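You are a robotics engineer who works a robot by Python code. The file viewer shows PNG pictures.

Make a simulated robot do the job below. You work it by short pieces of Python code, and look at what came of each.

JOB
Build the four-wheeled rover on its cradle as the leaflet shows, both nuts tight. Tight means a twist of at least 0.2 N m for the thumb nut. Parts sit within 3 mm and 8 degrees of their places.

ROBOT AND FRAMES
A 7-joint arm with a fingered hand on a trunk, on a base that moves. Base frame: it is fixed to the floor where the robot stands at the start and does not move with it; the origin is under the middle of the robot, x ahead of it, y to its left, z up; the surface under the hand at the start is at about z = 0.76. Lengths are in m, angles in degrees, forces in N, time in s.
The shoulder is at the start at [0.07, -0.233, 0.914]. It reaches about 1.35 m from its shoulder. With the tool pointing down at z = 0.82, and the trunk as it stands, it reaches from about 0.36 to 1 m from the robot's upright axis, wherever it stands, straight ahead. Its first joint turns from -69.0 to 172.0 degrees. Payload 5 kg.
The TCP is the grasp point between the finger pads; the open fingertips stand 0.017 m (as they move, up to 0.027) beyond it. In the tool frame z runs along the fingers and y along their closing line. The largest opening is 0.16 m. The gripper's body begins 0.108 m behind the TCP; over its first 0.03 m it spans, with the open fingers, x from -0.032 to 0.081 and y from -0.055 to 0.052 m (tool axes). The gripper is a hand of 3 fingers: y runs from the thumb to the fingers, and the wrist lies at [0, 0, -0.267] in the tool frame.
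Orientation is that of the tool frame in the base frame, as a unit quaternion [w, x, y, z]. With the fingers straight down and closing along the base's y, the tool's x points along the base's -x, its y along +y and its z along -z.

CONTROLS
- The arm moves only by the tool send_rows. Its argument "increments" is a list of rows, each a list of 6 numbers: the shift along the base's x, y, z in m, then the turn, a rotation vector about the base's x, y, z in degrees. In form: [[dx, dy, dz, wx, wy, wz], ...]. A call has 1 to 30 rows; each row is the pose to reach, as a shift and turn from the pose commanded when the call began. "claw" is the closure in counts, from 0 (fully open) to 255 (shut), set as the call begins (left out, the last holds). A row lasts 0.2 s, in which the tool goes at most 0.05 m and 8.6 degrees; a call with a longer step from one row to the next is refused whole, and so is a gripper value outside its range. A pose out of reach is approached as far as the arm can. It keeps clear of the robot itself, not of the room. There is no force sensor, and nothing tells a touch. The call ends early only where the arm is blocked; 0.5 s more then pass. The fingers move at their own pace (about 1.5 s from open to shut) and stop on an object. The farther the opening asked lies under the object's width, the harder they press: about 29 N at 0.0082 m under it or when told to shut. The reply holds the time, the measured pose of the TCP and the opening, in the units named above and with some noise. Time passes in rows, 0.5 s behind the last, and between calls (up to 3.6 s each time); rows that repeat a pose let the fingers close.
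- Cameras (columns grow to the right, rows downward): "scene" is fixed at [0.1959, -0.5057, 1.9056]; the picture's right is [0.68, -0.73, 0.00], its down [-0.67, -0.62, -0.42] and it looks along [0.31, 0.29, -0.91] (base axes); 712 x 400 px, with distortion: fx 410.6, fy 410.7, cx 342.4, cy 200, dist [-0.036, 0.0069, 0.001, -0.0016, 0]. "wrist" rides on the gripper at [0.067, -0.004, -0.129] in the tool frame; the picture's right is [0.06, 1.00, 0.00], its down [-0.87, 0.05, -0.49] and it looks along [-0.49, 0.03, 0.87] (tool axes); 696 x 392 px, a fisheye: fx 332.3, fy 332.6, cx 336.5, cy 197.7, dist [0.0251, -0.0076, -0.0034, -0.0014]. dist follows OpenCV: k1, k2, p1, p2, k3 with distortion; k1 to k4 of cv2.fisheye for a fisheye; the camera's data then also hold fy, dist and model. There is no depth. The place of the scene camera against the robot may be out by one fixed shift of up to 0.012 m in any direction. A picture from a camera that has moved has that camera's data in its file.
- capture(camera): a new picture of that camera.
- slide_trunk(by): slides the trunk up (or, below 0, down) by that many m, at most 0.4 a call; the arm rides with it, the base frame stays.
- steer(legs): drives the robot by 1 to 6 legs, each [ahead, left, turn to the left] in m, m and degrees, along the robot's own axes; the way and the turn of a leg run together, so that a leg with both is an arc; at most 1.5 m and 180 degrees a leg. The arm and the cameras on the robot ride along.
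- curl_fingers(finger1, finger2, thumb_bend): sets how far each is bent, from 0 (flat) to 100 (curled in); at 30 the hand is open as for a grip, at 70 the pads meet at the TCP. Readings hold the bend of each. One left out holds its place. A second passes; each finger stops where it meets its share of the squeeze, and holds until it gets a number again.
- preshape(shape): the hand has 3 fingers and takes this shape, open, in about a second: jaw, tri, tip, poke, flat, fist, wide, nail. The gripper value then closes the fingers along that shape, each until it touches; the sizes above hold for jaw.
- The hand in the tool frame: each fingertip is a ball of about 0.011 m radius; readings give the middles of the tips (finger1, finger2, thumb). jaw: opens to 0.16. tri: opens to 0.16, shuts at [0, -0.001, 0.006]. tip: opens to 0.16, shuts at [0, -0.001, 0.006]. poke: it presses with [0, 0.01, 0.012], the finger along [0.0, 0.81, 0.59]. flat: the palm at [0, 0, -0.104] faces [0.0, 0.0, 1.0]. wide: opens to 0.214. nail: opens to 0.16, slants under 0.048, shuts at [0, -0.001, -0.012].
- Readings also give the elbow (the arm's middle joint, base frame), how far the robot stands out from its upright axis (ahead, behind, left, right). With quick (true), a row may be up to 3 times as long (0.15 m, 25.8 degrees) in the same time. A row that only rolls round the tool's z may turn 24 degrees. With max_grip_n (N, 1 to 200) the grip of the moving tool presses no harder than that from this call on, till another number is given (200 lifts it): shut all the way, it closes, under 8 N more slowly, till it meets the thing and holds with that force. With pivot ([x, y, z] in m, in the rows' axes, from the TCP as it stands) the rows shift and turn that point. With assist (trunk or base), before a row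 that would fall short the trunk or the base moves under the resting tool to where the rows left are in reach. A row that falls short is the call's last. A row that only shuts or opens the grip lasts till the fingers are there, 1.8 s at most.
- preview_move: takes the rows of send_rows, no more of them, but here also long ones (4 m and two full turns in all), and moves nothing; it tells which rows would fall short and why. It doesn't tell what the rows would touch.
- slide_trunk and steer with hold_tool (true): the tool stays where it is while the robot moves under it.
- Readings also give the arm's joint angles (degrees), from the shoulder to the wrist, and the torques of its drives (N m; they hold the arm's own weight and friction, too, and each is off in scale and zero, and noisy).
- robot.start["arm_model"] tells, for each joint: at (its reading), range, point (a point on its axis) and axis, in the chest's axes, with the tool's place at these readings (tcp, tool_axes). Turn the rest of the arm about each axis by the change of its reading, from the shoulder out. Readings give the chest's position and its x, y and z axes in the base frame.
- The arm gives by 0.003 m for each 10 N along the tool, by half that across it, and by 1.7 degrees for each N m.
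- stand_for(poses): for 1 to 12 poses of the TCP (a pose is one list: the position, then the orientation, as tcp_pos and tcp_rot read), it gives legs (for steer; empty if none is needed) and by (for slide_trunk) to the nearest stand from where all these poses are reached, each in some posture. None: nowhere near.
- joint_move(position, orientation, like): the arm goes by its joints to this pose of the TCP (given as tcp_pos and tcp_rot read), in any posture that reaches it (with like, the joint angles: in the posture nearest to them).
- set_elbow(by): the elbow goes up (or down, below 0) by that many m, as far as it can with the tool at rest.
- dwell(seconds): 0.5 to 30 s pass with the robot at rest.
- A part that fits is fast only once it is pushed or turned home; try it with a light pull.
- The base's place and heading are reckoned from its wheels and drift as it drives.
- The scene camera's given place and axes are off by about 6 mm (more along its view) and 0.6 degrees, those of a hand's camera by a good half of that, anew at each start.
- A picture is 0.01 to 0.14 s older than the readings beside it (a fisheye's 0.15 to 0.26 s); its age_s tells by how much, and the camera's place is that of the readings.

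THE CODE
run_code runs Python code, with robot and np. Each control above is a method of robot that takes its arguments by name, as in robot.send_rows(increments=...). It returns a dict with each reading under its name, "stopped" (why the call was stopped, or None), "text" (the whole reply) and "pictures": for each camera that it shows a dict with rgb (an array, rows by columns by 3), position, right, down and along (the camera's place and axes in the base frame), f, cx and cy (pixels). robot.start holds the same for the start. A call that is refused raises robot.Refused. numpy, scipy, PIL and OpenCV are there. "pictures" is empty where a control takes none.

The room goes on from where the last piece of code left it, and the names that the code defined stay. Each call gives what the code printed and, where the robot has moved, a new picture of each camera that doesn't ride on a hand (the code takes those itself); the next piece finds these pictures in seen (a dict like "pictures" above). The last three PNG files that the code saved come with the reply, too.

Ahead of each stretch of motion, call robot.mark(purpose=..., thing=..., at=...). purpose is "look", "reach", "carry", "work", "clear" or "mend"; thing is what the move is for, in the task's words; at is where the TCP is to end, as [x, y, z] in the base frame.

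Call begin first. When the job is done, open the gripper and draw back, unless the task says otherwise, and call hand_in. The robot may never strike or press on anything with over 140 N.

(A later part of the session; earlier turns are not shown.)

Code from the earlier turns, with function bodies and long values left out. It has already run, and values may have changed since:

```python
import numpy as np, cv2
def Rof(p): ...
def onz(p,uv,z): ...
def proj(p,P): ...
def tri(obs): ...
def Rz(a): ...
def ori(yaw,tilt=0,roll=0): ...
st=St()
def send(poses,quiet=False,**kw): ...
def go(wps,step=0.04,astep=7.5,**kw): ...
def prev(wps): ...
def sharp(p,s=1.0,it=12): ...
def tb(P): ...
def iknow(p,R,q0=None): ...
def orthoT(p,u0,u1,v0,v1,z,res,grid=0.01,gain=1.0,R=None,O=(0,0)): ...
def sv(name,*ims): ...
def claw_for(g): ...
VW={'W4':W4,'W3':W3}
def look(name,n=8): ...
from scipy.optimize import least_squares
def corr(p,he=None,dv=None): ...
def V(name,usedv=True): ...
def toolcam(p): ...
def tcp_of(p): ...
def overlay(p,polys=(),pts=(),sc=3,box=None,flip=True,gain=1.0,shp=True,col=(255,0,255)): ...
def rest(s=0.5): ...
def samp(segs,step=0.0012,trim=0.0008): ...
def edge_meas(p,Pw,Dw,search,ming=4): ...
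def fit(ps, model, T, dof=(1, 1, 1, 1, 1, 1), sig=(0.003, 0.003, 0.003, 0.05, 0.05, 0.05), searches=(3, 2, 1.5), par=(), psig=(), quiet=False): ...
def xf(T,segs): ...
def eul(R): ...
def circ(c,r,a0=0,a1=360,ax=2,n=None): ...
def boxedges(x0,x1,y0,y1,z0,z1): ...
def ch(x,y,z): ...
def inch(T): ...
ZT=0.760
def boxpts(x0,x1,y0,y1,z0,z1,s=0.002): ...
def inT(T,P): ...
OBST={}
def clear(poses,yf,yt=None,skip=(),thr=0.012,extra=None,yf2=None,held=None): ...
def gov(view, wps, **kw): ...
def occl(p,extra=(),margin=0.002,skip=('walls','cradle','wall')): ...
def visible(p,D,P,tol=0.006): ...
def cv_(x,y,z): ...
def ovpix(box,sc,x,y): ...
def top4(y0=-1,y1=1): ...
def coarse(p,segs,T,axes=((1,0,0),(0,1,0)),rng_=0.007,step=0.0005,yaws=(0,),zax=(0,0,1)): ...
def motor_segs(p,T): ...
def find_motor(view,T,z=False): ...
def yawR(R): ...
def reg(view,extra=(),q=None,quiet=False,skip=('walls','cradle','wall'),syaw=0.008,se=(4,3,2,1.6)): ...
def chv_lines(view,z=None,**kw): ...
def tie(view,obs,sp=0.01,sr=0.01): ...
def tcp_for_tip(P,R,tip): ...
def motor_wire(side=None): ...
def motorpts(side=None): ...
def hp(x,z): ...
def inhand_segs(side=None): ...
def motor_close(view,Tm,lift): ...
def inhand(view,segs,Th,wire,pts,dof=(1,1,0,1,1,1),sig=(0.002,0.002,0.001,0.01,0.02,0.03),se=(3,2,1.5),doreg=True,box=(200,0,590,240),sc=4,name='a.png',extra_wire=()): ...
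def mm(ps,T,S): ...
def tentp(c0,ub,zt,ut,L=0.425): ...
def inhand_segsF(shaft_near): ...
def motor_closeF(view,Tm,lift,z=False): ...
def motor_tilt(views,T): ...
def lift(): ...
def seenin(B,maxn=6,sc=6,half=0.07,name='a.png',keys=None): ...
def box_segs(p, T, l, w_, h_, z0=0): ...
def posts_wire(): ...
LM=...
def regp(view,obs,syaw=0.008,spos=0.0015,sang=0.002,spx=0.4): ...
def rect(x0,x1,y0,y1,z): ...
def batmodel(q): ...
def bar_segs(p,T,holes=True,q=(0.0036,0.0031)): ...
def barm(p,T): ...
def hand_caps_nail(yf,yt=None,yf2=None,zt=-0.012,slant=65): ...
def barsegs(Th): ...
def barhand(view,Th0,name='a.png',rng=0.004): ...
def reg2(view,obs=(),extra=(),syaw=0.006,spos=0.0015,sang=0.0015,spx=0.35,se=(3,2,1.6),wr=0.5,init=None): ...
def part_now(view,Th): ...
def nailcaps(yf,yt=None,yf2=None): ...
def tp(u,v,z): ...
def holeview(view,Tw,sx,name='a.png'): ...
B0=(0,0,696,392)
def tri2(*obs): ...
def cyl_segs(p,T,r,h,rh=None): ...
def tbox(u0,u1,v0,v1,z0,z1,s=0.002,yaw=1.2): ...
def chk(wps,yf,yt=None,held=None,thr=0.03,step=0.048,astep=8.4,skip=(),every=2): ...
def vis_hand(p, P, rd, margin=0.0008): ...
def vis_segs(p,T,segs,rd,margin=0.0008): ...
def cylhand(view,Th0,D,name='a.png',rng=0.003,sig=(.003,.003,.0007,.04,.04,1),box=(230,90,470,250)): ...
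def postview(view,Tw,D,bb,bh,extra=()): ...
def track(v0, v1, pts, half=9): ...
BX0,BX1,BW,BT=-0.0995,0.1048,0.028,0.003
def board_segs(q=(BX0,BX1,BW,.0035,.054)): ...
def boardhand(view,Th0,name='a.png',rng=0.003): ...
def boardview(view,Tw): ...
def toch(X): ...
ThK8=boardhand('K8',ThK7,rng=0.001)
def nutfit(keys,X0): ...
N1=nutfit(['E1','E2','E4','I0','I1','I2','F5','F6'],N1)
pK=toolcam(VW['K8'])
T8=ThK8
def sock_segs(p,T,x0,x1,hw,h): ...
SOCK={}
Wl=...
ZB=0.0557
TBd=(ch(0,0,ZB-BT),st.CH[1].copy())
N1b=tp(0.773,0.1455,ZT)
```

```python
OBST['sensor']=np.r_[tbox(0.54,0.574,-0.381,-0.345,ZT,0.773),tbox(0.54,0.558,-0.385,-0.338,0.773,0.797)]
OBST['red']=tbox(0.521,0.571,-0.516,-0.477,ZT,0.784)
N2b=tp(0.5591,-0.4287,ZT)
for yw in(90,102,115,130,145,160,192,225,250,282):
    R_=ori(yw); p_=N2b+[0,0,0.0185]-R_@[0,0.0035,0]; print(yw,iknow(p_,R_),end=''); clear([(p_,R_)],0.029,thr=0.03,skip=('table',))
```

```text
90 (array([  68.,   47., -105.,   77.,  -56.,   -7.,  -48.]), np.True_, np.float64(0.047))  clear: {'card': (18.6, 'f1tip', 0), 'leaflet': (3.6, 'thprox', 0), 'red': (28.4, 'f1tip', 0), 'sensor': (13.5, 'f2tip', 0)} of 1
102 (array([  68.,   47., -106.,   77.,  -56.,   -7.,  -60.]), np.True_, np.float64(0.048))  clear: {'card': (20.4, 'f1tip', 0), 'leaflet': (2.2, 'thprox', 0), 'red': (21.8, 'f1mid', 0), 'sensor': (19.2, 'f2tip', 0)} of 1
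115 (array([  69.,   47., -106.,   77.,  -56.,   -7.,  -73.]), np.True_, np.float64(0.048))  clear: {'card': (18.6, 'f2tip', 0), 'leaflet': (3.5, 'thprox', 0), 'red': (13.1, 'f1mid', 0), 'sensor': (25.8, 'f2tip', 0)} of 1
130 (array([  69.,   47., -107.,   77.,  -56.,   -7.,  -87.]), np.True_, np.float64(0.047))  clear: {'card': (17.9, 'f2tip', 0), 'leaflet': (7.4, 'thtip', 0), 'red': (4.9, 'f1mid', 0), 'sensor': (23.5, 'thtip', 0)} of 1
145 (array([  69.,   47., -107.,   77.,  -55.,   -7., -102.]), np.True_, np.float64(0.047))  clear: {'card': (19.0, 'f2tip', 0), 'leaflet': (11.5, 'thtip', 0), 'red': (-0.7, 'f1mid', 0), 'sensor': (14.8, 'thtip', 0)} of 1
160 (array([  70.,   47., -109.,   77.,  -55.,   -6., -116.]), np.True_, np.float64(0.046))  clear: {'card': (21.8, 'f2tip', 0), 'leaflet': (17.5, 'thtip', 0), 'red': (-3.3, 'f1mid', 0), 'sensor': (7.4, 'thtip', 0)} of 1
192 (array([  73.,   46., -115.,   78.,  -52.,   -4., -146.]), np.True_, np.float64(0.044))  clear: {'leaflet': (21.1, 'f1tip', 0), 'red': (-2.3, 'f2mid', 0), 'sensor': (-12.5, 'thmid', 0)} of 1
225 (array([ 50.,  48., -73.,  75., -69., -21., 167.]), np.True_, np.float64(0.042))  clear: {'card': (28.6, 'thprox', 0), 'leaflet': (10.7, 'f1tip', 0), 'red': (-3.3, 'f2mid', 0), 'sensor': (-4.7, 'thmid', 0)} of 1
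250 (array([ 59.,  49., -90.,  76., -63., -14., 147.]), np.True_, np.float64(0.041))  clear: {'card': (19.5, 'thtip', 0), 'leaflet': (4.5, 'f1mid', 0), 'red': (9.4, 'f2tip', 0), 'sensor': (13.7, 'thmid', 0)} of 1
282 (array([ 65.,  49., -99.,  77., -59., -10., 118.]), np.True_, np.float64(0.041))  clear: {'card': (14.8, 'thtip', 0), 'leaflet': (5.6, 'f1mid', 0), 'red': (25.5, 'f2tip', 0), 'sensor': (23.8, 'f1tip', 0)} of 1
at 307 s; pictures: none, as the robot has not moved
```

```python
NUT=(0.0127,0.010,0.003); NB=0.0055
Rn=ori(115); pN=N2b+[0,0,0.0185]-Rn@[0,0.0025,0]
wps=[(st.p+[0,0,0.016],None,0.008),(st.p+[0,0,0.045],ori(18),0.03),(tp(0.50,-0.16,0.93),ori(58),0.045),(tp(0.575,-0.31,0.93),ori(98),0.045),(pN+[0.003,0,0.085],Rn,0.045),(pN+[0,0,0.036],None,0.025)]
P_=chk(wps,0.03); clear(P_[:4],0.046,thr=0.02)
robot.mark(purpose="reach",thing="thumb nut 1",at=list(pN))
send(P_[:3],quiet=True) if False else None
print(len(P_))
```

```text
clear: {'leaflet': (21.5, 'thprox', 18), 'motFL': (27.4, 'f2tip', 0), 'red': (26.3, 'f1tip', 18), 'motNL': (28.2, 'f1tip', 0), 'battery': (25.4, 'f1tip', 0), 'spF': (29.5, 'f2tip', 0), 'pcb': (-4.9, 'f1tip', 0), 'sock': (-2.4, 'f1tip', 0), 'sensor': (28.6, 'f2tip', 18)} of 19
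  arm (0.05, True, -72, -9) ok True J7 [80, 78, 55, 32, 9, -15, -38, -54, -69, -72, -72]
every row is in reach
fingertips at the last pose, as now bent (base frame): [[0.6, -0.343, 0.808], [0.587, -0.317, 0.808], [0.677, -0.292, 0.809]]
  clear: {'pcb': (7.8, 'f1tip', 0), 'sock': (13.5, 'f1tip', 0)} of 4
19
at 307 s; pictures: scene
```

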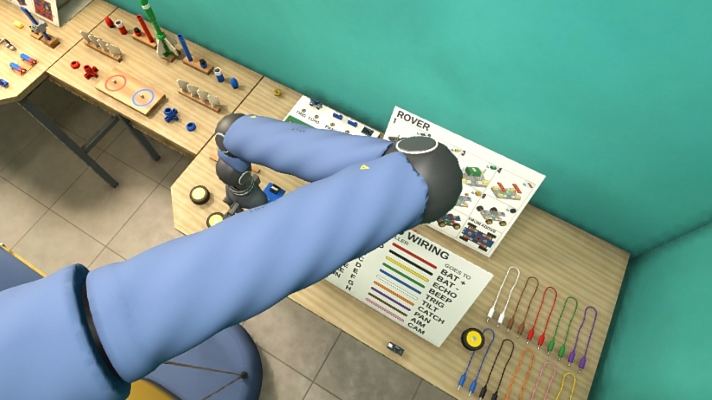

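```python
send(P_[:3]); send(P_[3:],claw=claw_for(0.038)); rest(); look('L1'); p=V('L1')
def nutloc(view,T0,dof=(1,1,0,0,0,0),rng=0.006,name='a.png',box=(200,60,500,260),sc=4):
    p=V(view); sg=lambda T:vis_segs(p,T,cyl_segs(p,T,*NUT),VW[view]['rd'],0.0005)
    Tc=coarse(p,sg(T0),T0,rng_=rng); T=fit(p,sg(Tc),Tc,dof=dof,sig=(.003,.003,.001,1,1,1))
    t,Rv=tcp_of(p); print(np.round(tb(T[0]),4),'disc underside in tool',np.round(Rv.T@(T[0]-t)*1000,1))
    sv(name,overlay(p,xf(T,cyl_segs(p,T,*NUT)),sc=sc,box=box,gain=1.3)); return T
TN=nutloc('L1',(N2b+[0,0,NB],np.eye(3)),box=B0,sc=2.3)
```

```text
t 308.4 tcp [0.3541, -0.0366, 0.905] err mm [-0.9 -0.3  0.1] deg [ 0.4 -0.1 -0.2] gap 0.0692 stopped None
t 312.1 tcp [0.6343, -0.3091, 0.8134] err mm [-0.2  0.7 -1.1] deg [-0.1  0.3 -0.5] gap 0.0384 stopped None
 view 0 n 57 / 88 med|e| 0.23 per edge [0.2, 0.2, -1.2, 0.2, -0.2]
 sd [0.07 0.07] par []
[ 0.5583 -0.4303  0.7655] disc underside in tool [ 1.6  4.  47.1]
at 313 s; pictures: scene, a.png
```

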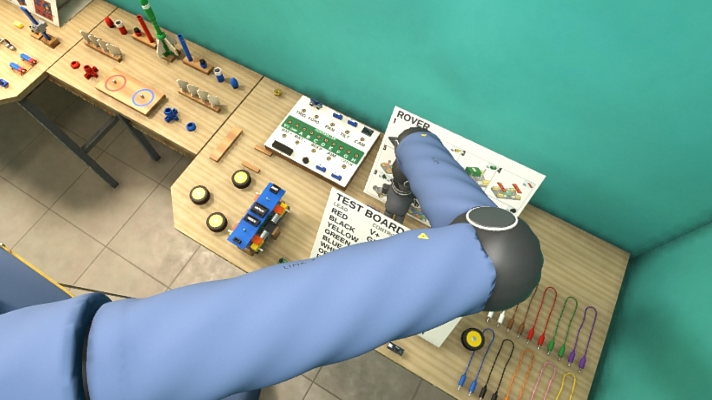

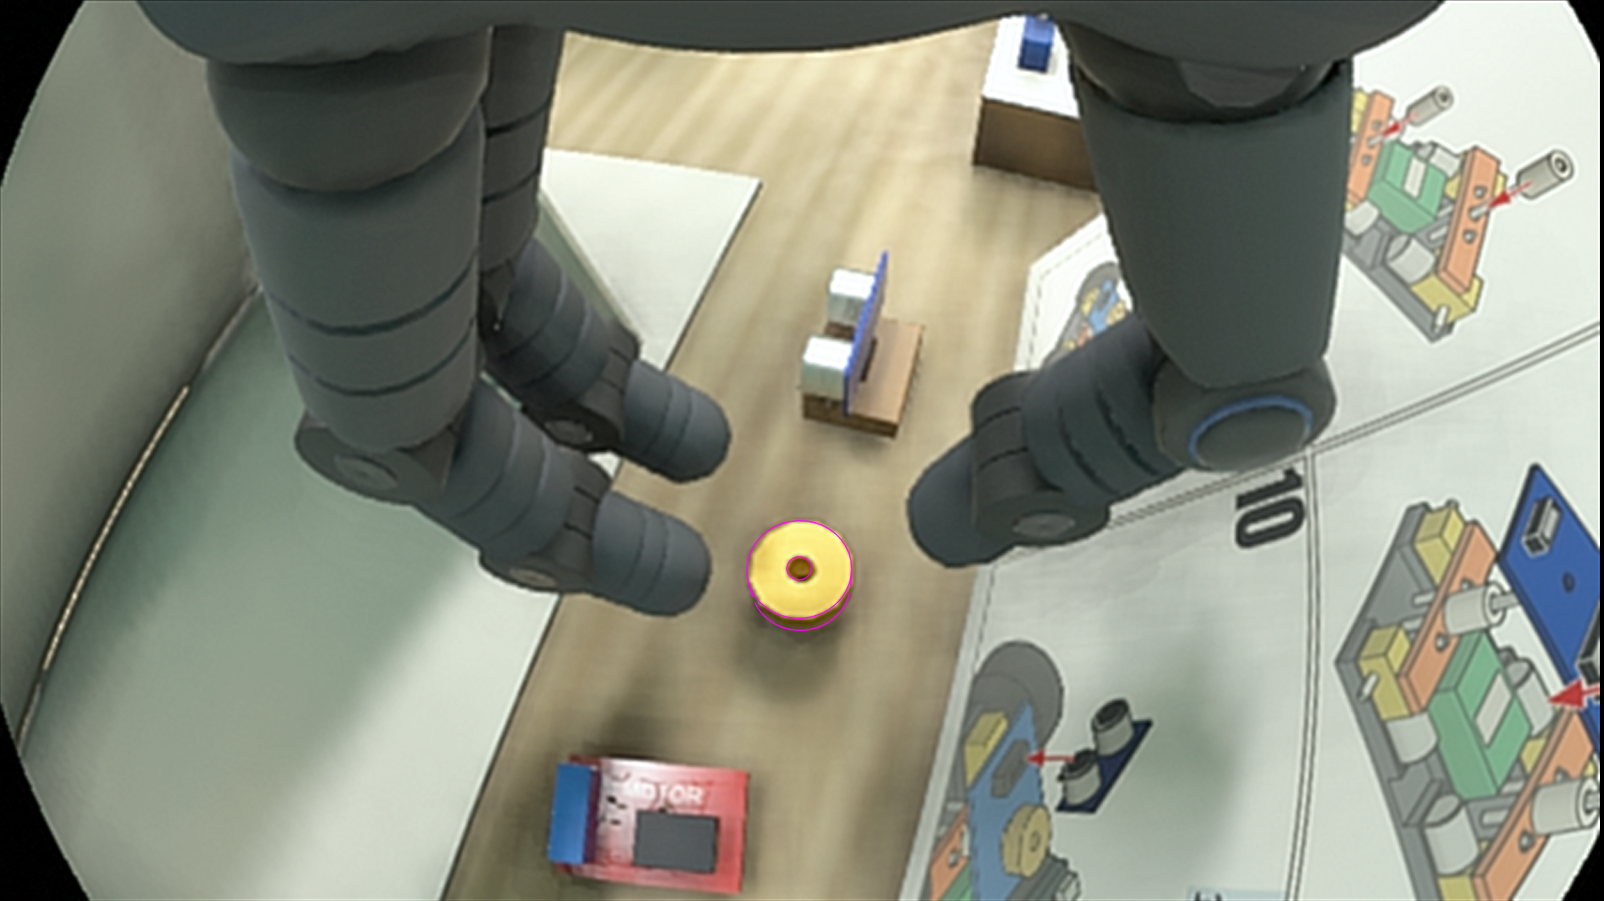

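```python
p0=st.p.copy(); d=st.R@np.array([0.0015,0.0007,0])
go([(p0+d-[0,0,0.009],None,0.01),(p0+d-[0,0,0.018],None,0.009),(p0+d-[0,0,0.0340],None,0.0055)])
rest(); look('L2'); TN2=nutloc('L2',TN,dof=(1,1,1,0,0,0),rng=0.004); print(st.last['fingertips'])
```

```text
t 314.0 tcp [0.6343, -0.3117, 0.7798] err mm [-0.2 -0.3 -0.7] deg [-0.1  0.3 -0.5] gap 0.0384 stopped None
 view 0 n 73 / 88 med|e| 0.39 per edge [0.1, -0.1, -0.5, 0.6, -0.9]
 sd [0.12 0.17 0.43] par []
[ 0.5583 -0.4289  0.7633] disc underside in tool [-2.6  2.3 15.3]
[[0.0148, 0.0297, 0.0064], [-0.0149, 0.0292, 0.0063], [-0.0003, -0.0317, 0.0054]]
at 315 s; pictures: scene, a.png
```

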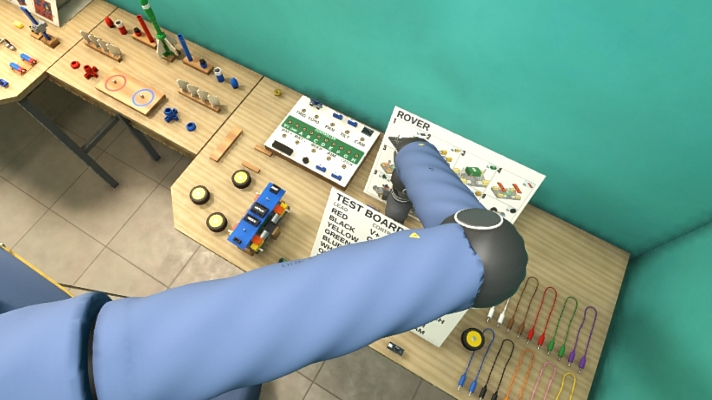

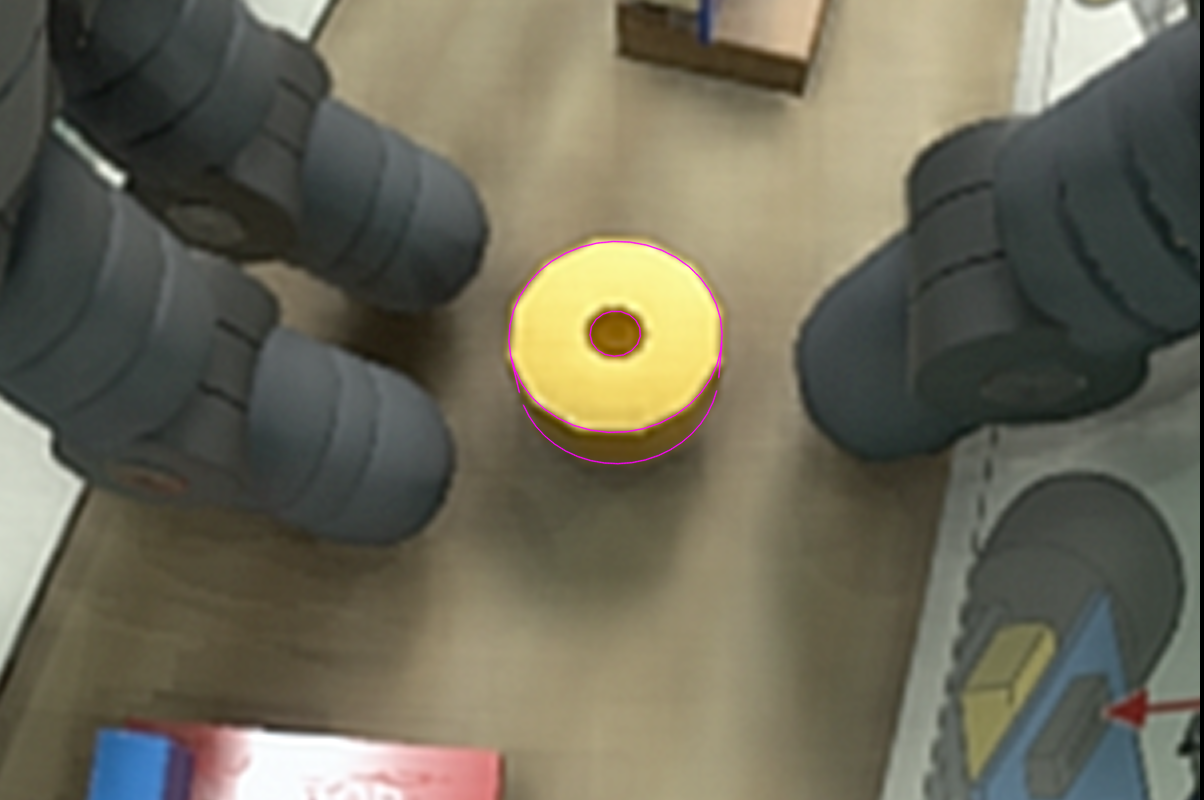

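```python
p=V('L2'); T0=(np.r_[TN2[0][:2],ZT+NB],np.eye(3))
T_,q=fit(p,lambda i,q:cyl_segs(p,T0,q[0],q[1]),T0,dof=(1,1,0,0,0,0),par=(.0127,.010),psig=(.001,.0002)); t,Rv=tcp_of(p); print(np.round(Rv.T@(T_[0]-t)*1000,1))
NUT=(float(q[0]),0.010,0.003)
p1=st.p+st.R@np.array([-0.0014,-0.0008,0.0008])
send([(p1,st.R.copy())]*5,claw=claw_for(0.012),max_grip_n=10); print(st.last['fingertips'])
robot.mark(purpose="carry",thing="thumb nut 1 onto the far stud",at=list(ch(0.054,0,0.085)))
go([(st.p+[0,0,0.010],None,0.005),(st.p+[0,0,0.03],None,0.01)]); print(st.last['fingertips'])
look('L3')
ThN=cylhand('L3',(np.array([0,0.0035,0.013]),Rv.T.copy()),NUT)
```

```text
view 0 n 65 / 72 med|e| 0.31 per edge [-0.1, -0.1, -0.2, 0.4]
 sd [0.06 0.08 0.05 0.17] par [12.39 10.13]
[-1.5  2.1 13.1]
t 316.0 tcp [0.634, -0.3119, 0.7779] err mm [-0.7 -2.1 -1.8] deg [-0.1  0.3 -0.5] gap 0.0179 stopped None
[[0.0152, 0.0177, 0.006], [-0.0149, 0.0195, 0.0057], [0.0, -0.0189, 0.0041]]
t 317.2 tcp [0.6348, -0.3105, 0.8097] err mm [ 0.1 -0.7  0. ] deg [-0.   0.2 -0.5] gap 0.0174 stopped None
[[0.0154, 0.0169, 0.006], [-0.0149, 0.0195, 0.0057], [0.0, -0.0189, 0.0041]]
 view 0 n 41 / 47 med|e| 0.3 per edge [-0.1, 0.1, 0.0, -0.2, -0.3, -0.7]
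 sd [ 0.29  0.2   0.49 23.75 14.18] par []
 in hand: base [-0.6  2.5 12.4] top [-0.5  2.9  2.4] lean [0.2 2.2]
at 317 s; pictures: scene, a.png
```

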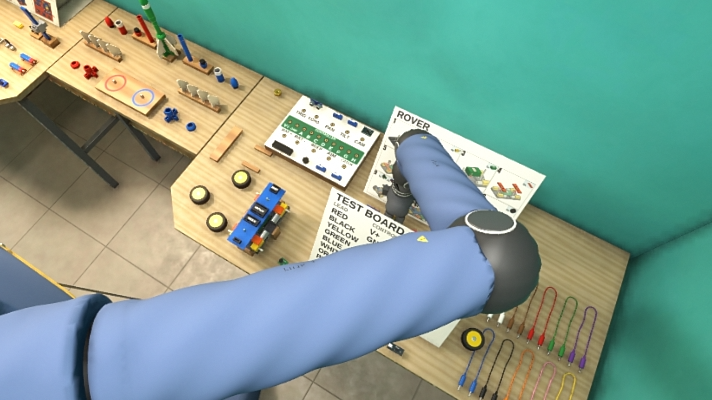

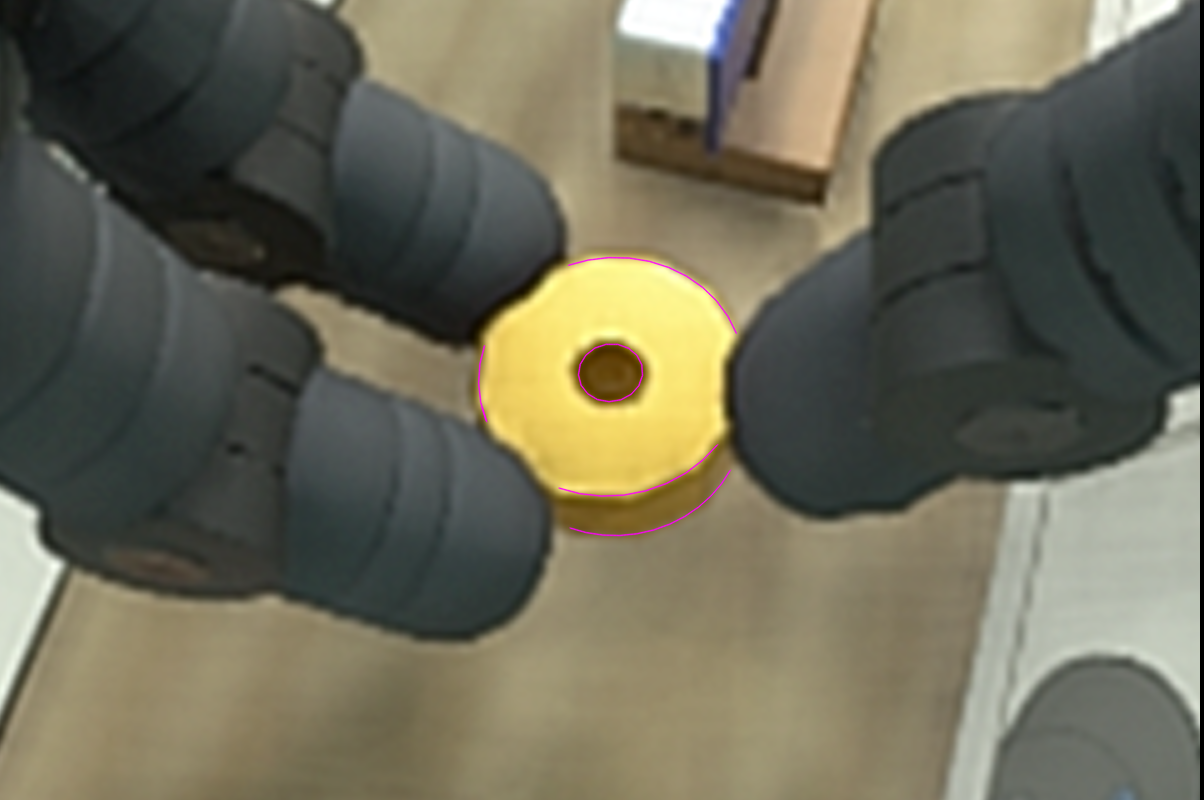

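```python
bK=(130,0,560,340)
p=V('K8'); ims=[]
for sx in(-1,1):
    u=proj(p,ch(sx*.054,0,.064)); b=(int(u[0])-18,int(u[1])-18,int(u[0])+18,int(u[1])+18); globals()['bx%d'%(sx+1)]=b; ims.append(overlay(p,[],sc=16,box=b,gain=1.2))
sv('a.png',*ims)
ThN=(np.array([-0.00055,0.0027,0.0124]),Rv.T.copy())
nutpts=np.concatenate([circ((0,0,z),0.0127,n=30) for z in(0,0.005,0.01)]+[circ((0,0,-NB),r,n=16) for r in(.003,.008)])
def nut_pose(sx,zb,yaw,Th):
    R_=ori(yaw); return ch(sx*.054,0,zb+NB)-R_@Th[0],R_
pH,RH=nut_pose(1,0.073,235,ThN)
wps=[(tp(0.562,-0.42,0.86),ori(120),0.03),(tp(0.578,-0.31,0.93),ori(150),0.045),(tp(0.52,-0.19,0.93),ori(185),0.045),(pH+cv_(30,-15,22),ori(222),0.045),(pH+cv_(0,0,6),RH,0.025),(pH,None,0.003)]
P_=chk(wps,0.018,0.019,held=inT(ThN,nutpts))
```

```text
clear: {'studs': (4.3, 'held', 19), 'spF': (21.0, 'held', 19), 'pcb': (17.3, 'held', 19), 'sock': (10.7, 'f1tip', 19)} of 20
  arm (0.052, True, -72, -7) ok True J7 [-72, -77, -86, -94, -102, -110, -120, -129, -139, -144, -144]
every row is in reach
fingertips at the last pose, as now bent (base frame): [[0.427, -0.021, 0.885], [0.412, -0.047, 0.885], [0.389, -0.013, 0.887]]
at 317 s; pictures: scene, a.png
```

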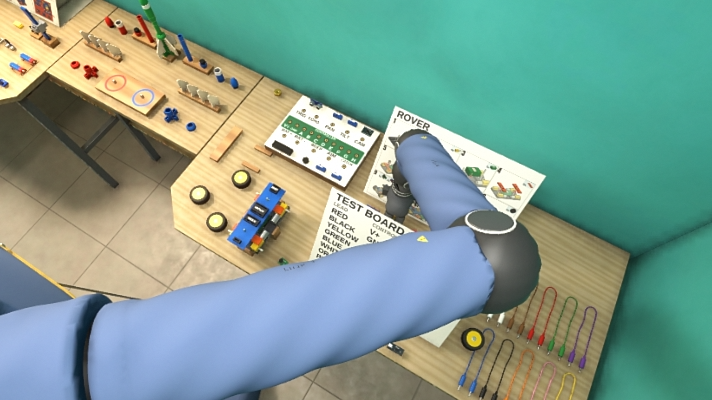

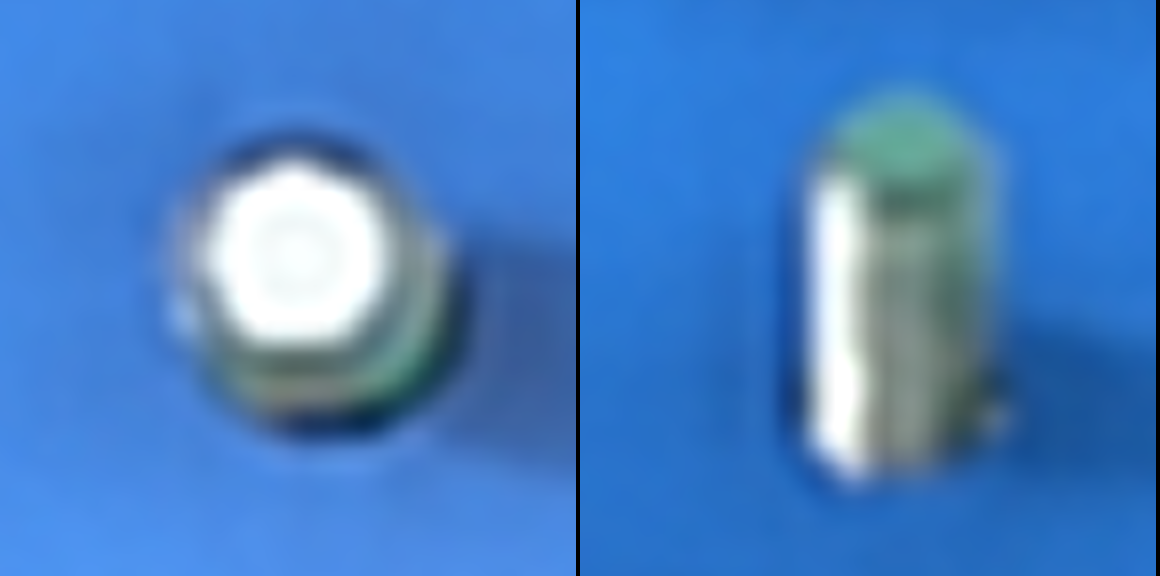

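```python
pK=toolcam(VW['K8']); uN=ovpix(bx0,16,297,256); uF=ovpix(bx2,16,326,137)
def inboard(u,h):
    q=dict(pK); q['position']=T8[1].T@(pK['position']-T8[0]); q['right'],q['down'],q['along']=(T8[1].T@Rof(pK)).T; return onz(q,u,BT+h)
from scipy.optimize import brentq
hh=brentq(lambda h: np.linalg.norm(inboard(uF,h)-inboard(uN,h))-0.108,0.005,0.02); sN,sF=inboard(uN,hh),inboard(uF,hh); print(hh,sN,sF)
yawb=-np.degrees(np.arctan2(*(sF-sN)[[1,0]])); ZB=0.0685-hh
TBd=(ch(0,0,ZB-BT)-st.CH[1]@Rz(yawb)@np.r_[((sN+sF)/2)[:2],0],st.CH[1]@Rz(yawb)); print(inch(TBd))
def sock_edges(p,T,keys=('mot','mcu','beep')):
    out=[]
    for k in keys:
        q=SOCK[k]; Ts=(T[0]+T[1]@[(q[0]+q[1])/2,0,0],T[1]); c=Ts[1].T@(p['position']-Ts[0]); l,w_,h_=q[1]-q[0],2*q[2],0.0085
        for s in box_segs(p,Ts,l,w_,h_,BT):
            s=np.array(s); m=s.mean(0)
            if abs(s[0,2]-s[1,2])>1e-6: continue
            if m[2]>BT+0.004:   # top edges: only the silhouette ones
                ax=0 if abs(s[0,0]-s[1,0])<1e-9 else 1
                if (c[ax]-m[ax])*np.sign(m[ax])>0: continue
            out.append(s+[(q[0]+q[1])/2,0,0])
    return out
def regb(view,extra=(),keys=('mot','mcu','beep'),obs=(),syaw=0.008,spos=0.002,sang=0.0015,se=(5,3,2,1.5),quiet=False):
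    st.dv[view]=np.zeros(6);p=V(view);c=st.CH[0];pos=p['position']
    cb=TBd[1].T@(pos-TBd[0]); sg_=[]
    for s in(-1,1):
        sg_.append([(BX0,s*BW,0 if s*cb[1]>BW else BT),(BX1,s*BW,0 if s*cb[1]>BW else BT)])
    sg_.append([(BX0,-BW,0 if cb[0]<BX0 else BT),(BX0,BW,0 if cb[0]<BX0 else BT)]); sg_.append([(BX1,-BW,0 if cb[0]>BX1 else BT),(BX1,BW,0 if cb[0]>BX1 else BT)])
    P,Dd,I=samp(sg_+sock_edges(p,TBd,keys),0.0015);Pw=inT(TBd,P);Dw=Dd@TBd[1].T
    sk=[k for k in OBST if k not in('sock','nutF','nutN','studs','mods')]
    vis=visible(p,occl(p,extra,skip=sk),Pw,tol=0.009)&vis_hand(p,Pw,VW[view]['rd'],0.002);Pw=Pw[vis];Dw=Dw[vis]
    Pw0=np.array([inT(st.CH,np.array(LM[k] if isinstance(k,str) else k,float)[None]/1000)[0] for k,_ in obs]).reshape(-1,3);U=np.array([u for _,u in obs],float).reshape(-1,2)
    def DV(x):
        Rr=Rz(np.degrees(x[6]));return np.r_[x[:3]+Rr@(pos-c)-(pos-c),x[3:6]+[0,0,x[6]]]
    sg=np.array([spos]*3+[sang]*3+[syaw]);x=np.zeros(7)
    rp=lambda x: ((proj(corr(VW[view],None,DV(x)),Pw0).reshape(-1,2)-U)/0.35).ravel() if len(U) else np.zeros(0)
    for s_ in se:
        m,n,ok=edge_meas(corr(VW[view],None,DV(x)),Pw,Dw,s_,ming=10)
        def res(x):
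            e=((proj(corr(VW[view],None,DV(x)),Pw)-m)*n).sum(1)[ok]/0.5
            return np.r_[0.5*np.sign(e)*np.sqrt(np.log1p(e*e)),rp(x),x/sg]
        x=least_squares(res,x,x_scale=sg).x
    st.dv[view]=DV(x);e=((proj(V(view),Pw)-m)*n).sum(1)[ok]; st.regpts=Pw[ok]
    if not quiet: print(' regb',view,'n',ok.sum(),'/',len(ok),'med',np.round(np.median(np.abs(e)),2),'dv',np.round(st.CH[1].T@x[:3]*1000,1),np.round(np.degrees(x[3:]),2))
def boardW():
    Wl=rect(BX0,BX1,-BW,BW,BT)
    for q in SOCK.values(): Wl+=rect(q[0],q[1],-q[2],q[2],BT+0.0085)
    return xf(TBd,Wl)+xf(st.CH,[circ((s*.054,0,z),r) for s in(-1,1) for z,r in((.0685,.0021),(ZB,.0031))])
regb('K8'); print([np.round(proj(V('K8'),ch(s*.054,0,.0685))-u,1) for s,u in((-1,uN),(1,uF))])
send(P_); rest(); look('L4')
def nuthand(view,Th,name=None):
    p=toolcam(VW[view]); sg=vis_segs(p,Th,cyl_segs(p,Th,*NUT),VW[view]['rd'],0.0003)
    T=fit(p,sg,Th,dof=(1,1,1,0,0,0),sig=(.002,.002,.0005,1,1,1),quiet=True); print(' nut in hand',np.round(T[0]*1000,1)); return T
ThN=nuthand('L4',ThN); Tw=part_now('L4',ThN)
regb('L4',[inT(Tw,nutpts)]); Tw=part_now('L4',ThN)
sv('a.png',overlay(V('L4'),boardW()+xf(Tw,cyl_segs(V('L4'),Tw,*NUT)),pts=st.regpts[::6],sc=4,box=(130,30,520,290),gain=1.3))
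```

```text
0.013130019261079807 [-5.42851210e-02  4.76483963e-05  1.61300193e-02] [ 0.05371477 -0.00010254  0.01613002]
(array([ 0.3,  0. , 52.4]), array([0.  , 0.  , 0.08]))
 regb K8 n 463 / 509 med 0.15 dv [-0.2  1.3 -2.4] [ 0.01 -0.09  0.02  0.42]
[array([0.2, 0.1]), array([0.1, 0. ])]
t 321.5 tcp [0.4057, -0.024, 0.8912] err mm [ 1.4 -1.6 -0.4] deg [-0.2 -0.2 -0.2] gap 0.0174 stopped None
 nut in hand [-0.3  2.6 12.5]
 part in chassis (array([54.2, -1. , 78.4]), array([-9.0000e-02, -0.0000e+00,  1.0757e+02]))
 regb L4 n 210 / 260 med 0.16 dv [ 0.2  1.3 -2. ] [ 0.01 -0.01  0.01  0.43]
 part in chassis (array([54.5,  0.8, 76.4]), array([-1.0000e-01, -0.0000e+00,  1.0801e+02]))
at 322 s; pictures: scene, a.png
```

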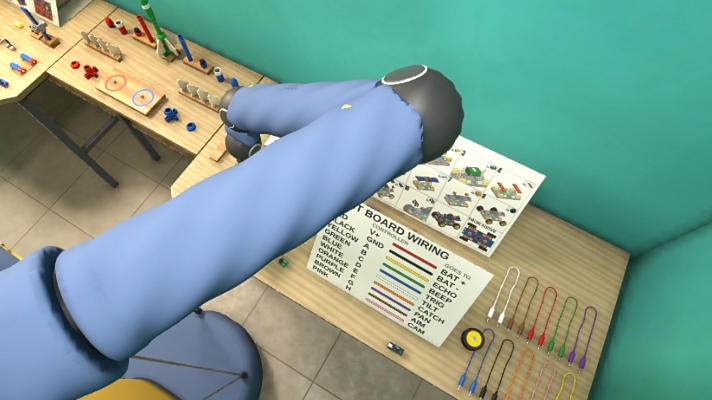

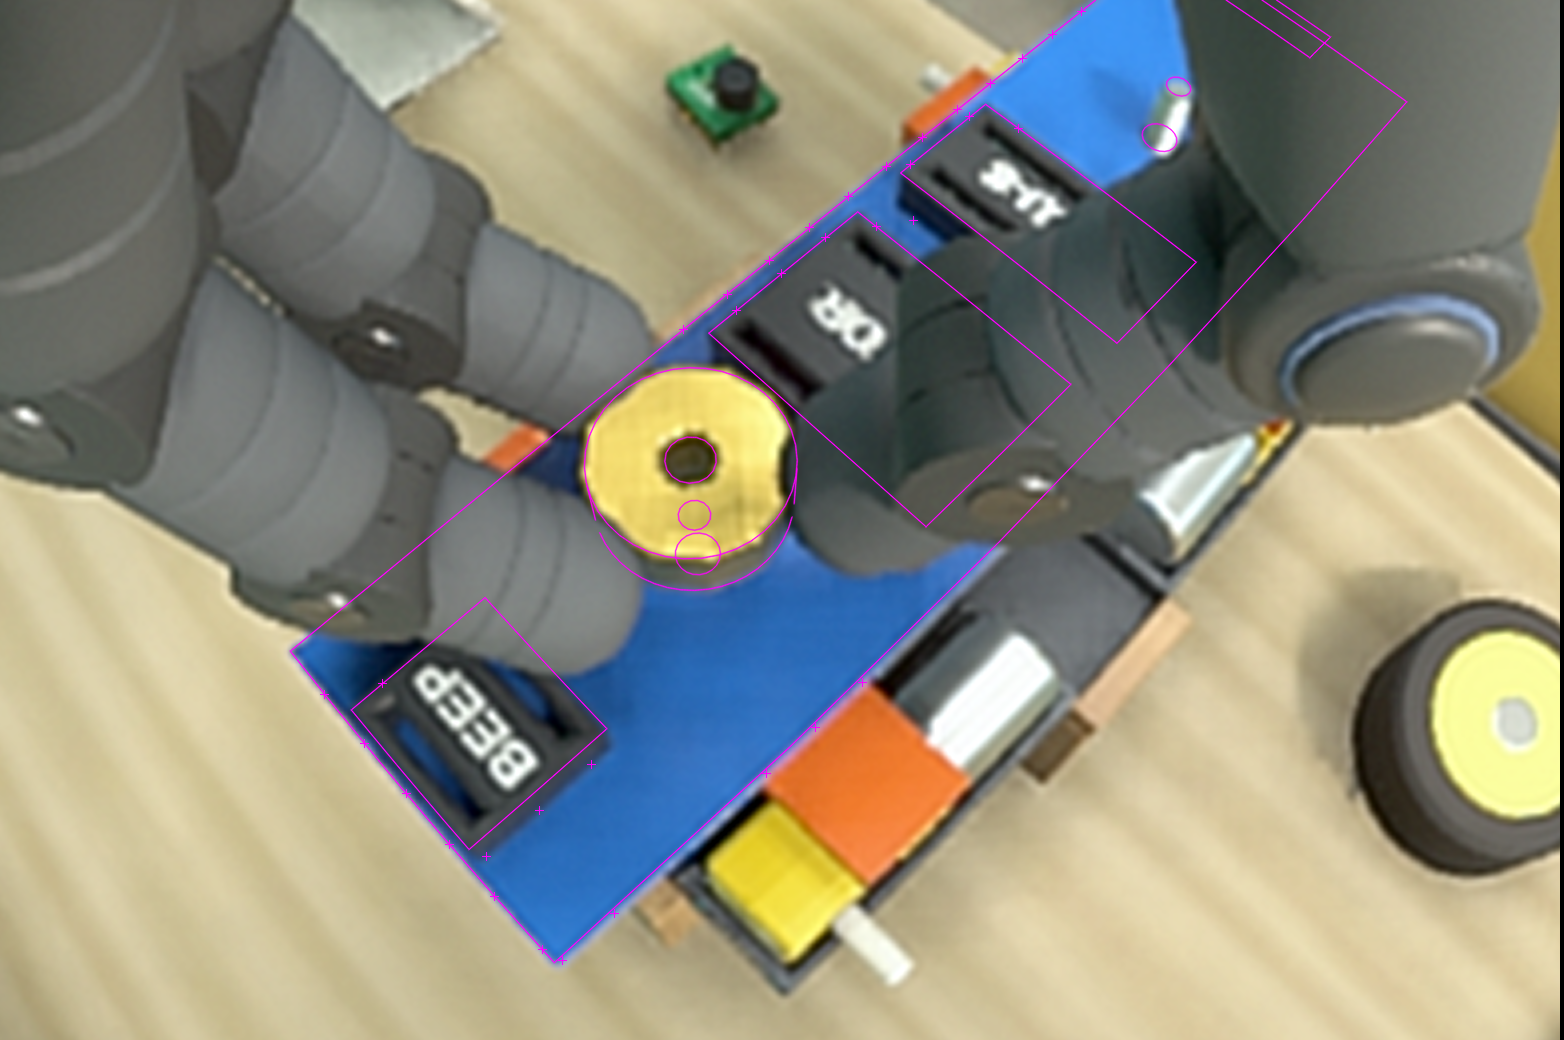

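```python
import inspect
print(st.p, eul(st.R))
print(st.last['text'])
```

```text
[ 0.40431913 -0.02235415  0.89157583] [180.   0.  55.]
clock: 322.0
tcp_pos: [0.4057, -0.0236, 0.8916]
tcp_rot: [0.002, 0.888, 0.459, 0.001]
finger_gap: 0.0174
shape: jaw
bend: [67.0, 66.0, 66.0]
fingertips: [[0.0154, 0.0169, 0.006], [-0.0149, 0.0195, 0.0057], [0.0, -0.0189, 0.0041]]
joint angles: [87.9, 27.3, -127.0, 112.2, -55.0, -15.7, -141.0]
joint torques: [44.97, -2.25, 16.99, 6.3, -0.24, -0.49, 0.58]
elbow: [0.4733, -0.3609, 1.4974]
trunk travel left (down, up): [-0.928, 0.012]
robot x, y, heading: [-0.1992, -0.042, 12.8]
stands out: [0.683, 0.28, 0.28, 0.563]
chest position: [-0.1908, -0.0445, 1.5383]
chest axes: [[0.9743, 0.2252, -0.0046], [-0.2252, 0.9743, 0.0032], [0.0052, -0.0021, 1.0]]
at 322 s; pictures: none, as the robot has not moved
```

```python
p=V('L4')
t,Rv=tcp_of(p); print(t, eul(Rv), VW['L4']['cmd_p'])
Tw=part_now('L4',ThN)
print(ThN, NUT, NB, ZB)
polys=list(xf(Tw,cyl_segs(p,Tw,*NUT)))
sv('a.png',overlay(p,polys,[ch(.054,0,.0685),ch(.054,0,.0554),ch(-.054,0,.0685)],sc=2.3,gain=1.3))
sv('b.png',overlay(p,[],[],sc=5,box=(230,80,450,260),gain=1.4))
```

```text
[ 0.40455995 -0.02176887  0.88951501] [ 1.7982e+02 -1.6000e-01  5.5250e+01] [ 0.40431913 -0.02235415  0.89157583]
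 part in chassis (array([54.5,  0.8, 76.4]), array([-1.0000e-01, -0.0000e+00,  1.0801e+02]))
(array([-0.00033244,  0.00257457,  0.01246788]), array([[ 0.41743842, -0.90870455,  0.00109932],
       [-0.90870351, -0.41743499,  0.00243976],
       [-0.00175812, -0.00201741, -0.99999642]])) (0.012391915331844146, 0.01, 0.003) 0.0055 0.0553699807389202
at 322 s; pictures: a.png, b.png
```

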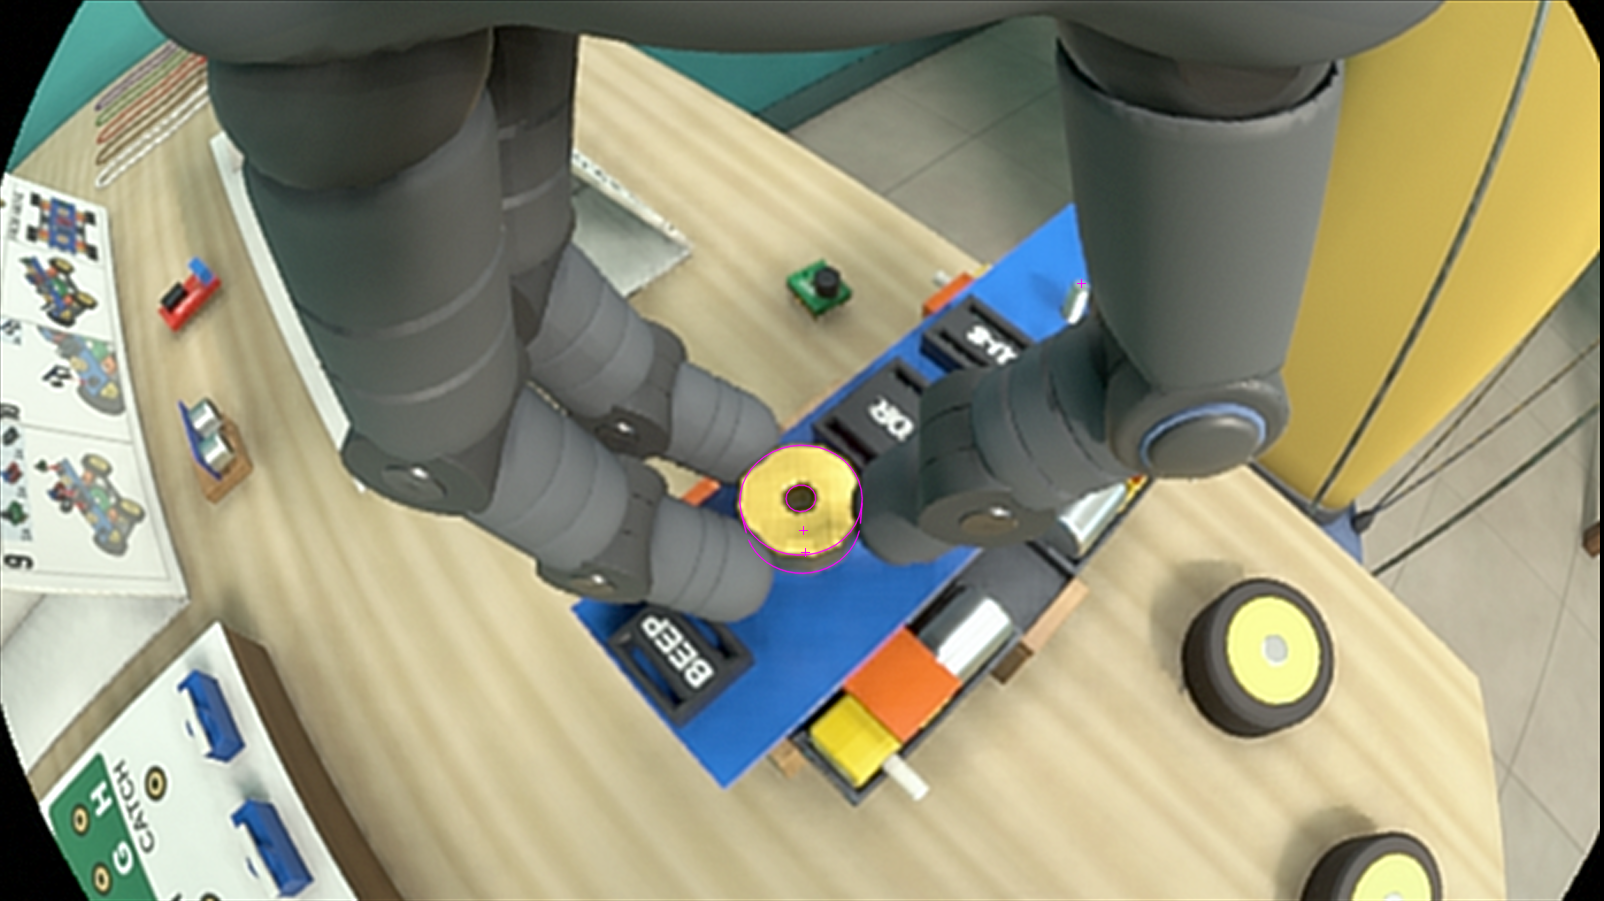

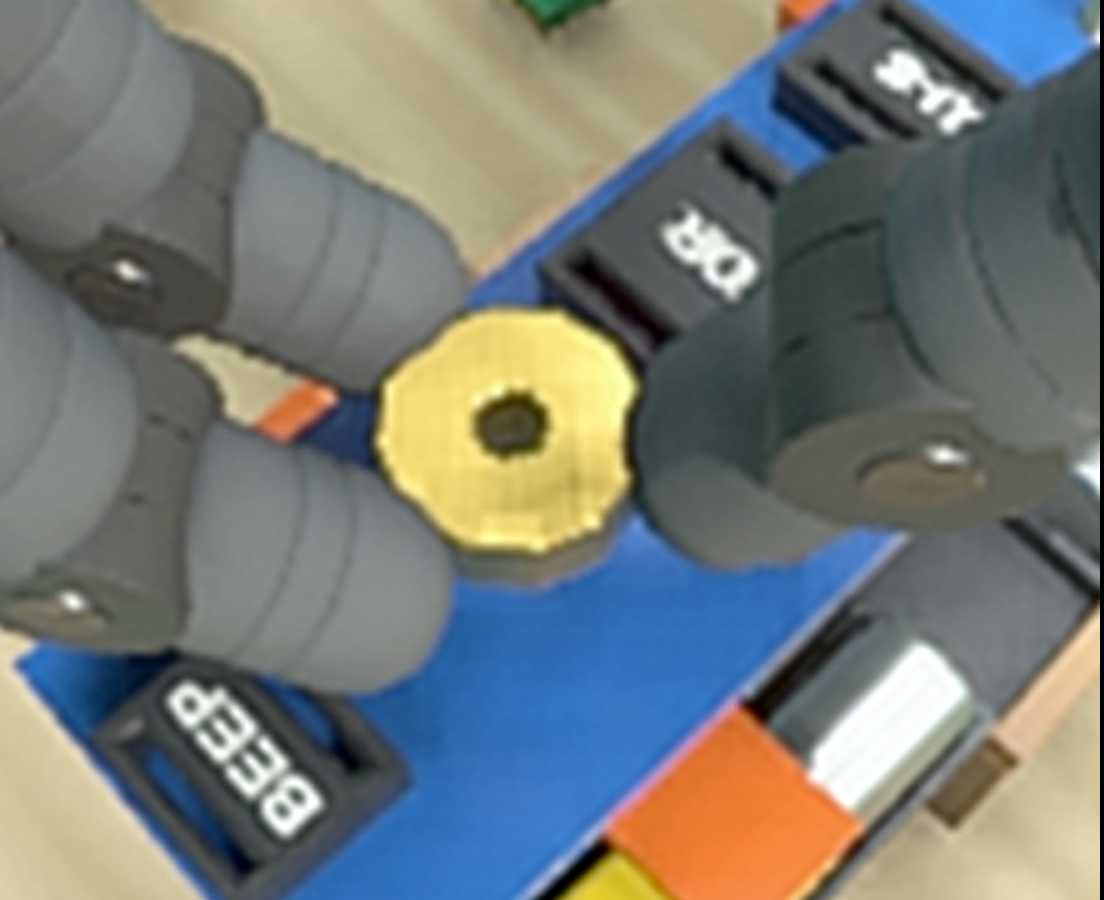

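```python
tq0=np.mean([rest(0.5)['joint torques'] for _ in range(1)],0) if False else np.array(st.last['joint torques'])
a=nut_pose(1,0.0700,235.25,ThN); b=nut_pose(1,0.0660,235.25,ThN)
robot.mark(purpose='carry',thing='thumb nut onto the rear stud',at=list(map(float,b[0])))
r=gov('L4',[(a[0],a[1],0.002),(b[0],b[1],0.0014)])
print(np.array(r['joint torques'])-tq0, r['fingertips'])
look('M0'); regb('M0'); T=nuthand('M0',ThN); part_now('M0',T)
sv('a.png',overlay(V('M0'),[],[],sc=5,box=(230,80,450,260),gain=1.4))
```

```text
t 323.3 tcp [0.4037, -0.024, 0.8862] err mm [-0.3 -0.8 -0.5] deg [-0.1 -0.4 -0.3] gap 0.0173 stopped None
[-1.15 -0.27 -0.6   0.81 -0.06  0.28  0.07] [[0.0154, 0.0169, 0.006], [-0.0149, 0.0195, 0.0057], [0.0, -0.0189, 0.0041]]
 regb M0 n 212 / 268 med 0.16 dv [ 1.5  1.4 -0.7] [ 0.   -0.01  0.01  0.4 ]
 nut in hand [-0.3  2.6 12.4]
 part in chassis (array([54.7,  0.4, 72. ]), array([-1.3000e-01, -1.0000e-02,  1.0799e+02]))
at 323 s; pictures: scene, a.png
```

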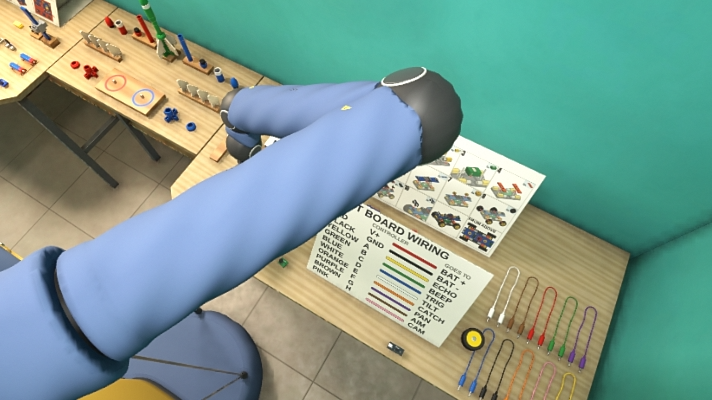

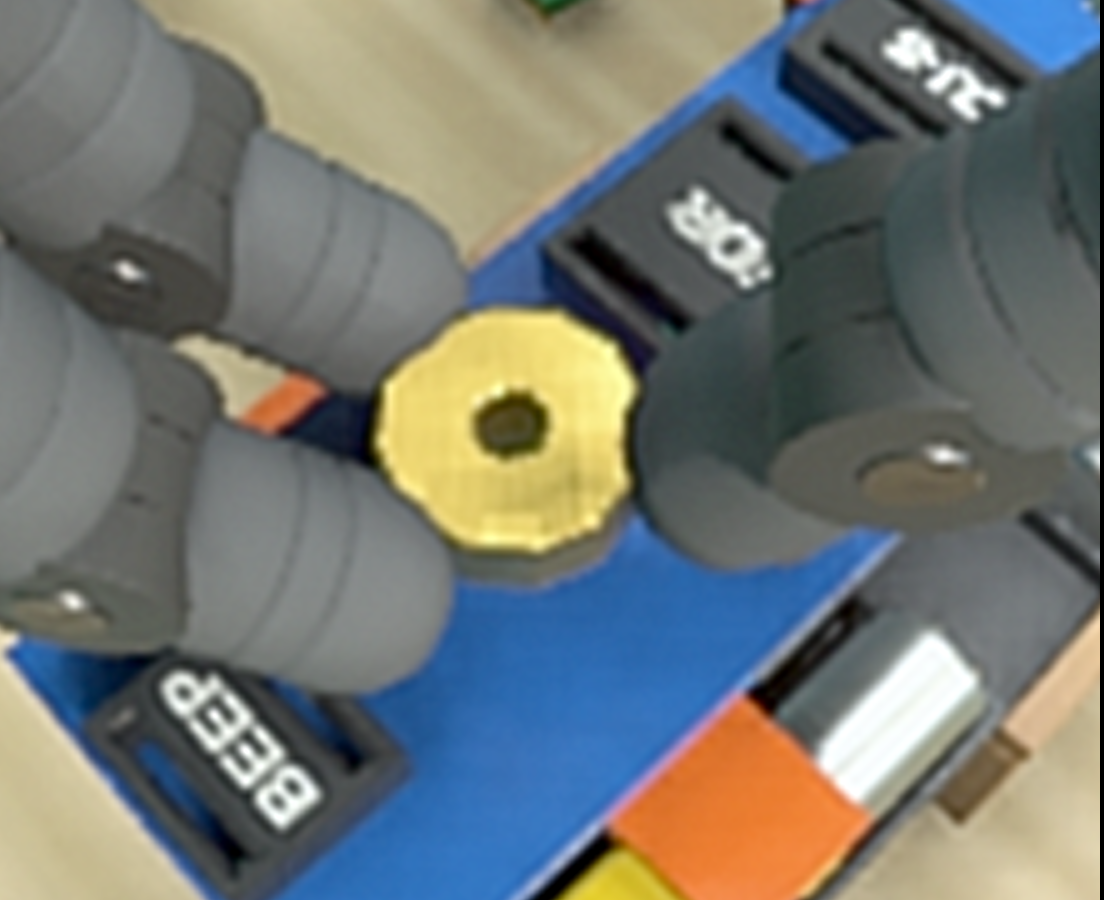

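```python
tq0=np.array(st.last['joint torques'])
b=nut_pose(1,0.0630,235.25,ThN)
r=gov('M0',[(b[0],b[1],0.0013)])
print(np.array(r['joint torques'])-tq0, r['fingertips'])
look('M1'); regb('M1'); T=nuthand('M1',ThN); part_now('M1',T)
sv('a.png',overlay(V('M1'),[],[],sc=5,box=(230,80,450,260),gain=1.4))
```

```text
t 324.2 tcp [0.4058, -0.0252, 0.884] err mm [ 2.3 -1.5  0.7] deg [-0.4 -0.2 -0.3] gap 0.0174 stopped None
[-1.94 -0.61 -0.44  0.78 -0.24  0.42 -0.03] [[0.0154, 0.0169, 0.006], [-0.0149, 0.0195, 0.0057], [0.0, -0.0189, 0.0041]]
 regb M1 n 223 / 272 med 0.17 dv [ 1.5 -0.5 -2.4] [-0.   -0.    0.02  0.31]
 nut in hand [-0.1  2.7 12.3]
 part in chassis (array([54.7,  0. , 69. ]), array([3.3000e-01, 5.0000e-02, 1.0788e+02]))
at 324 s; pictures: scene, a.png
```

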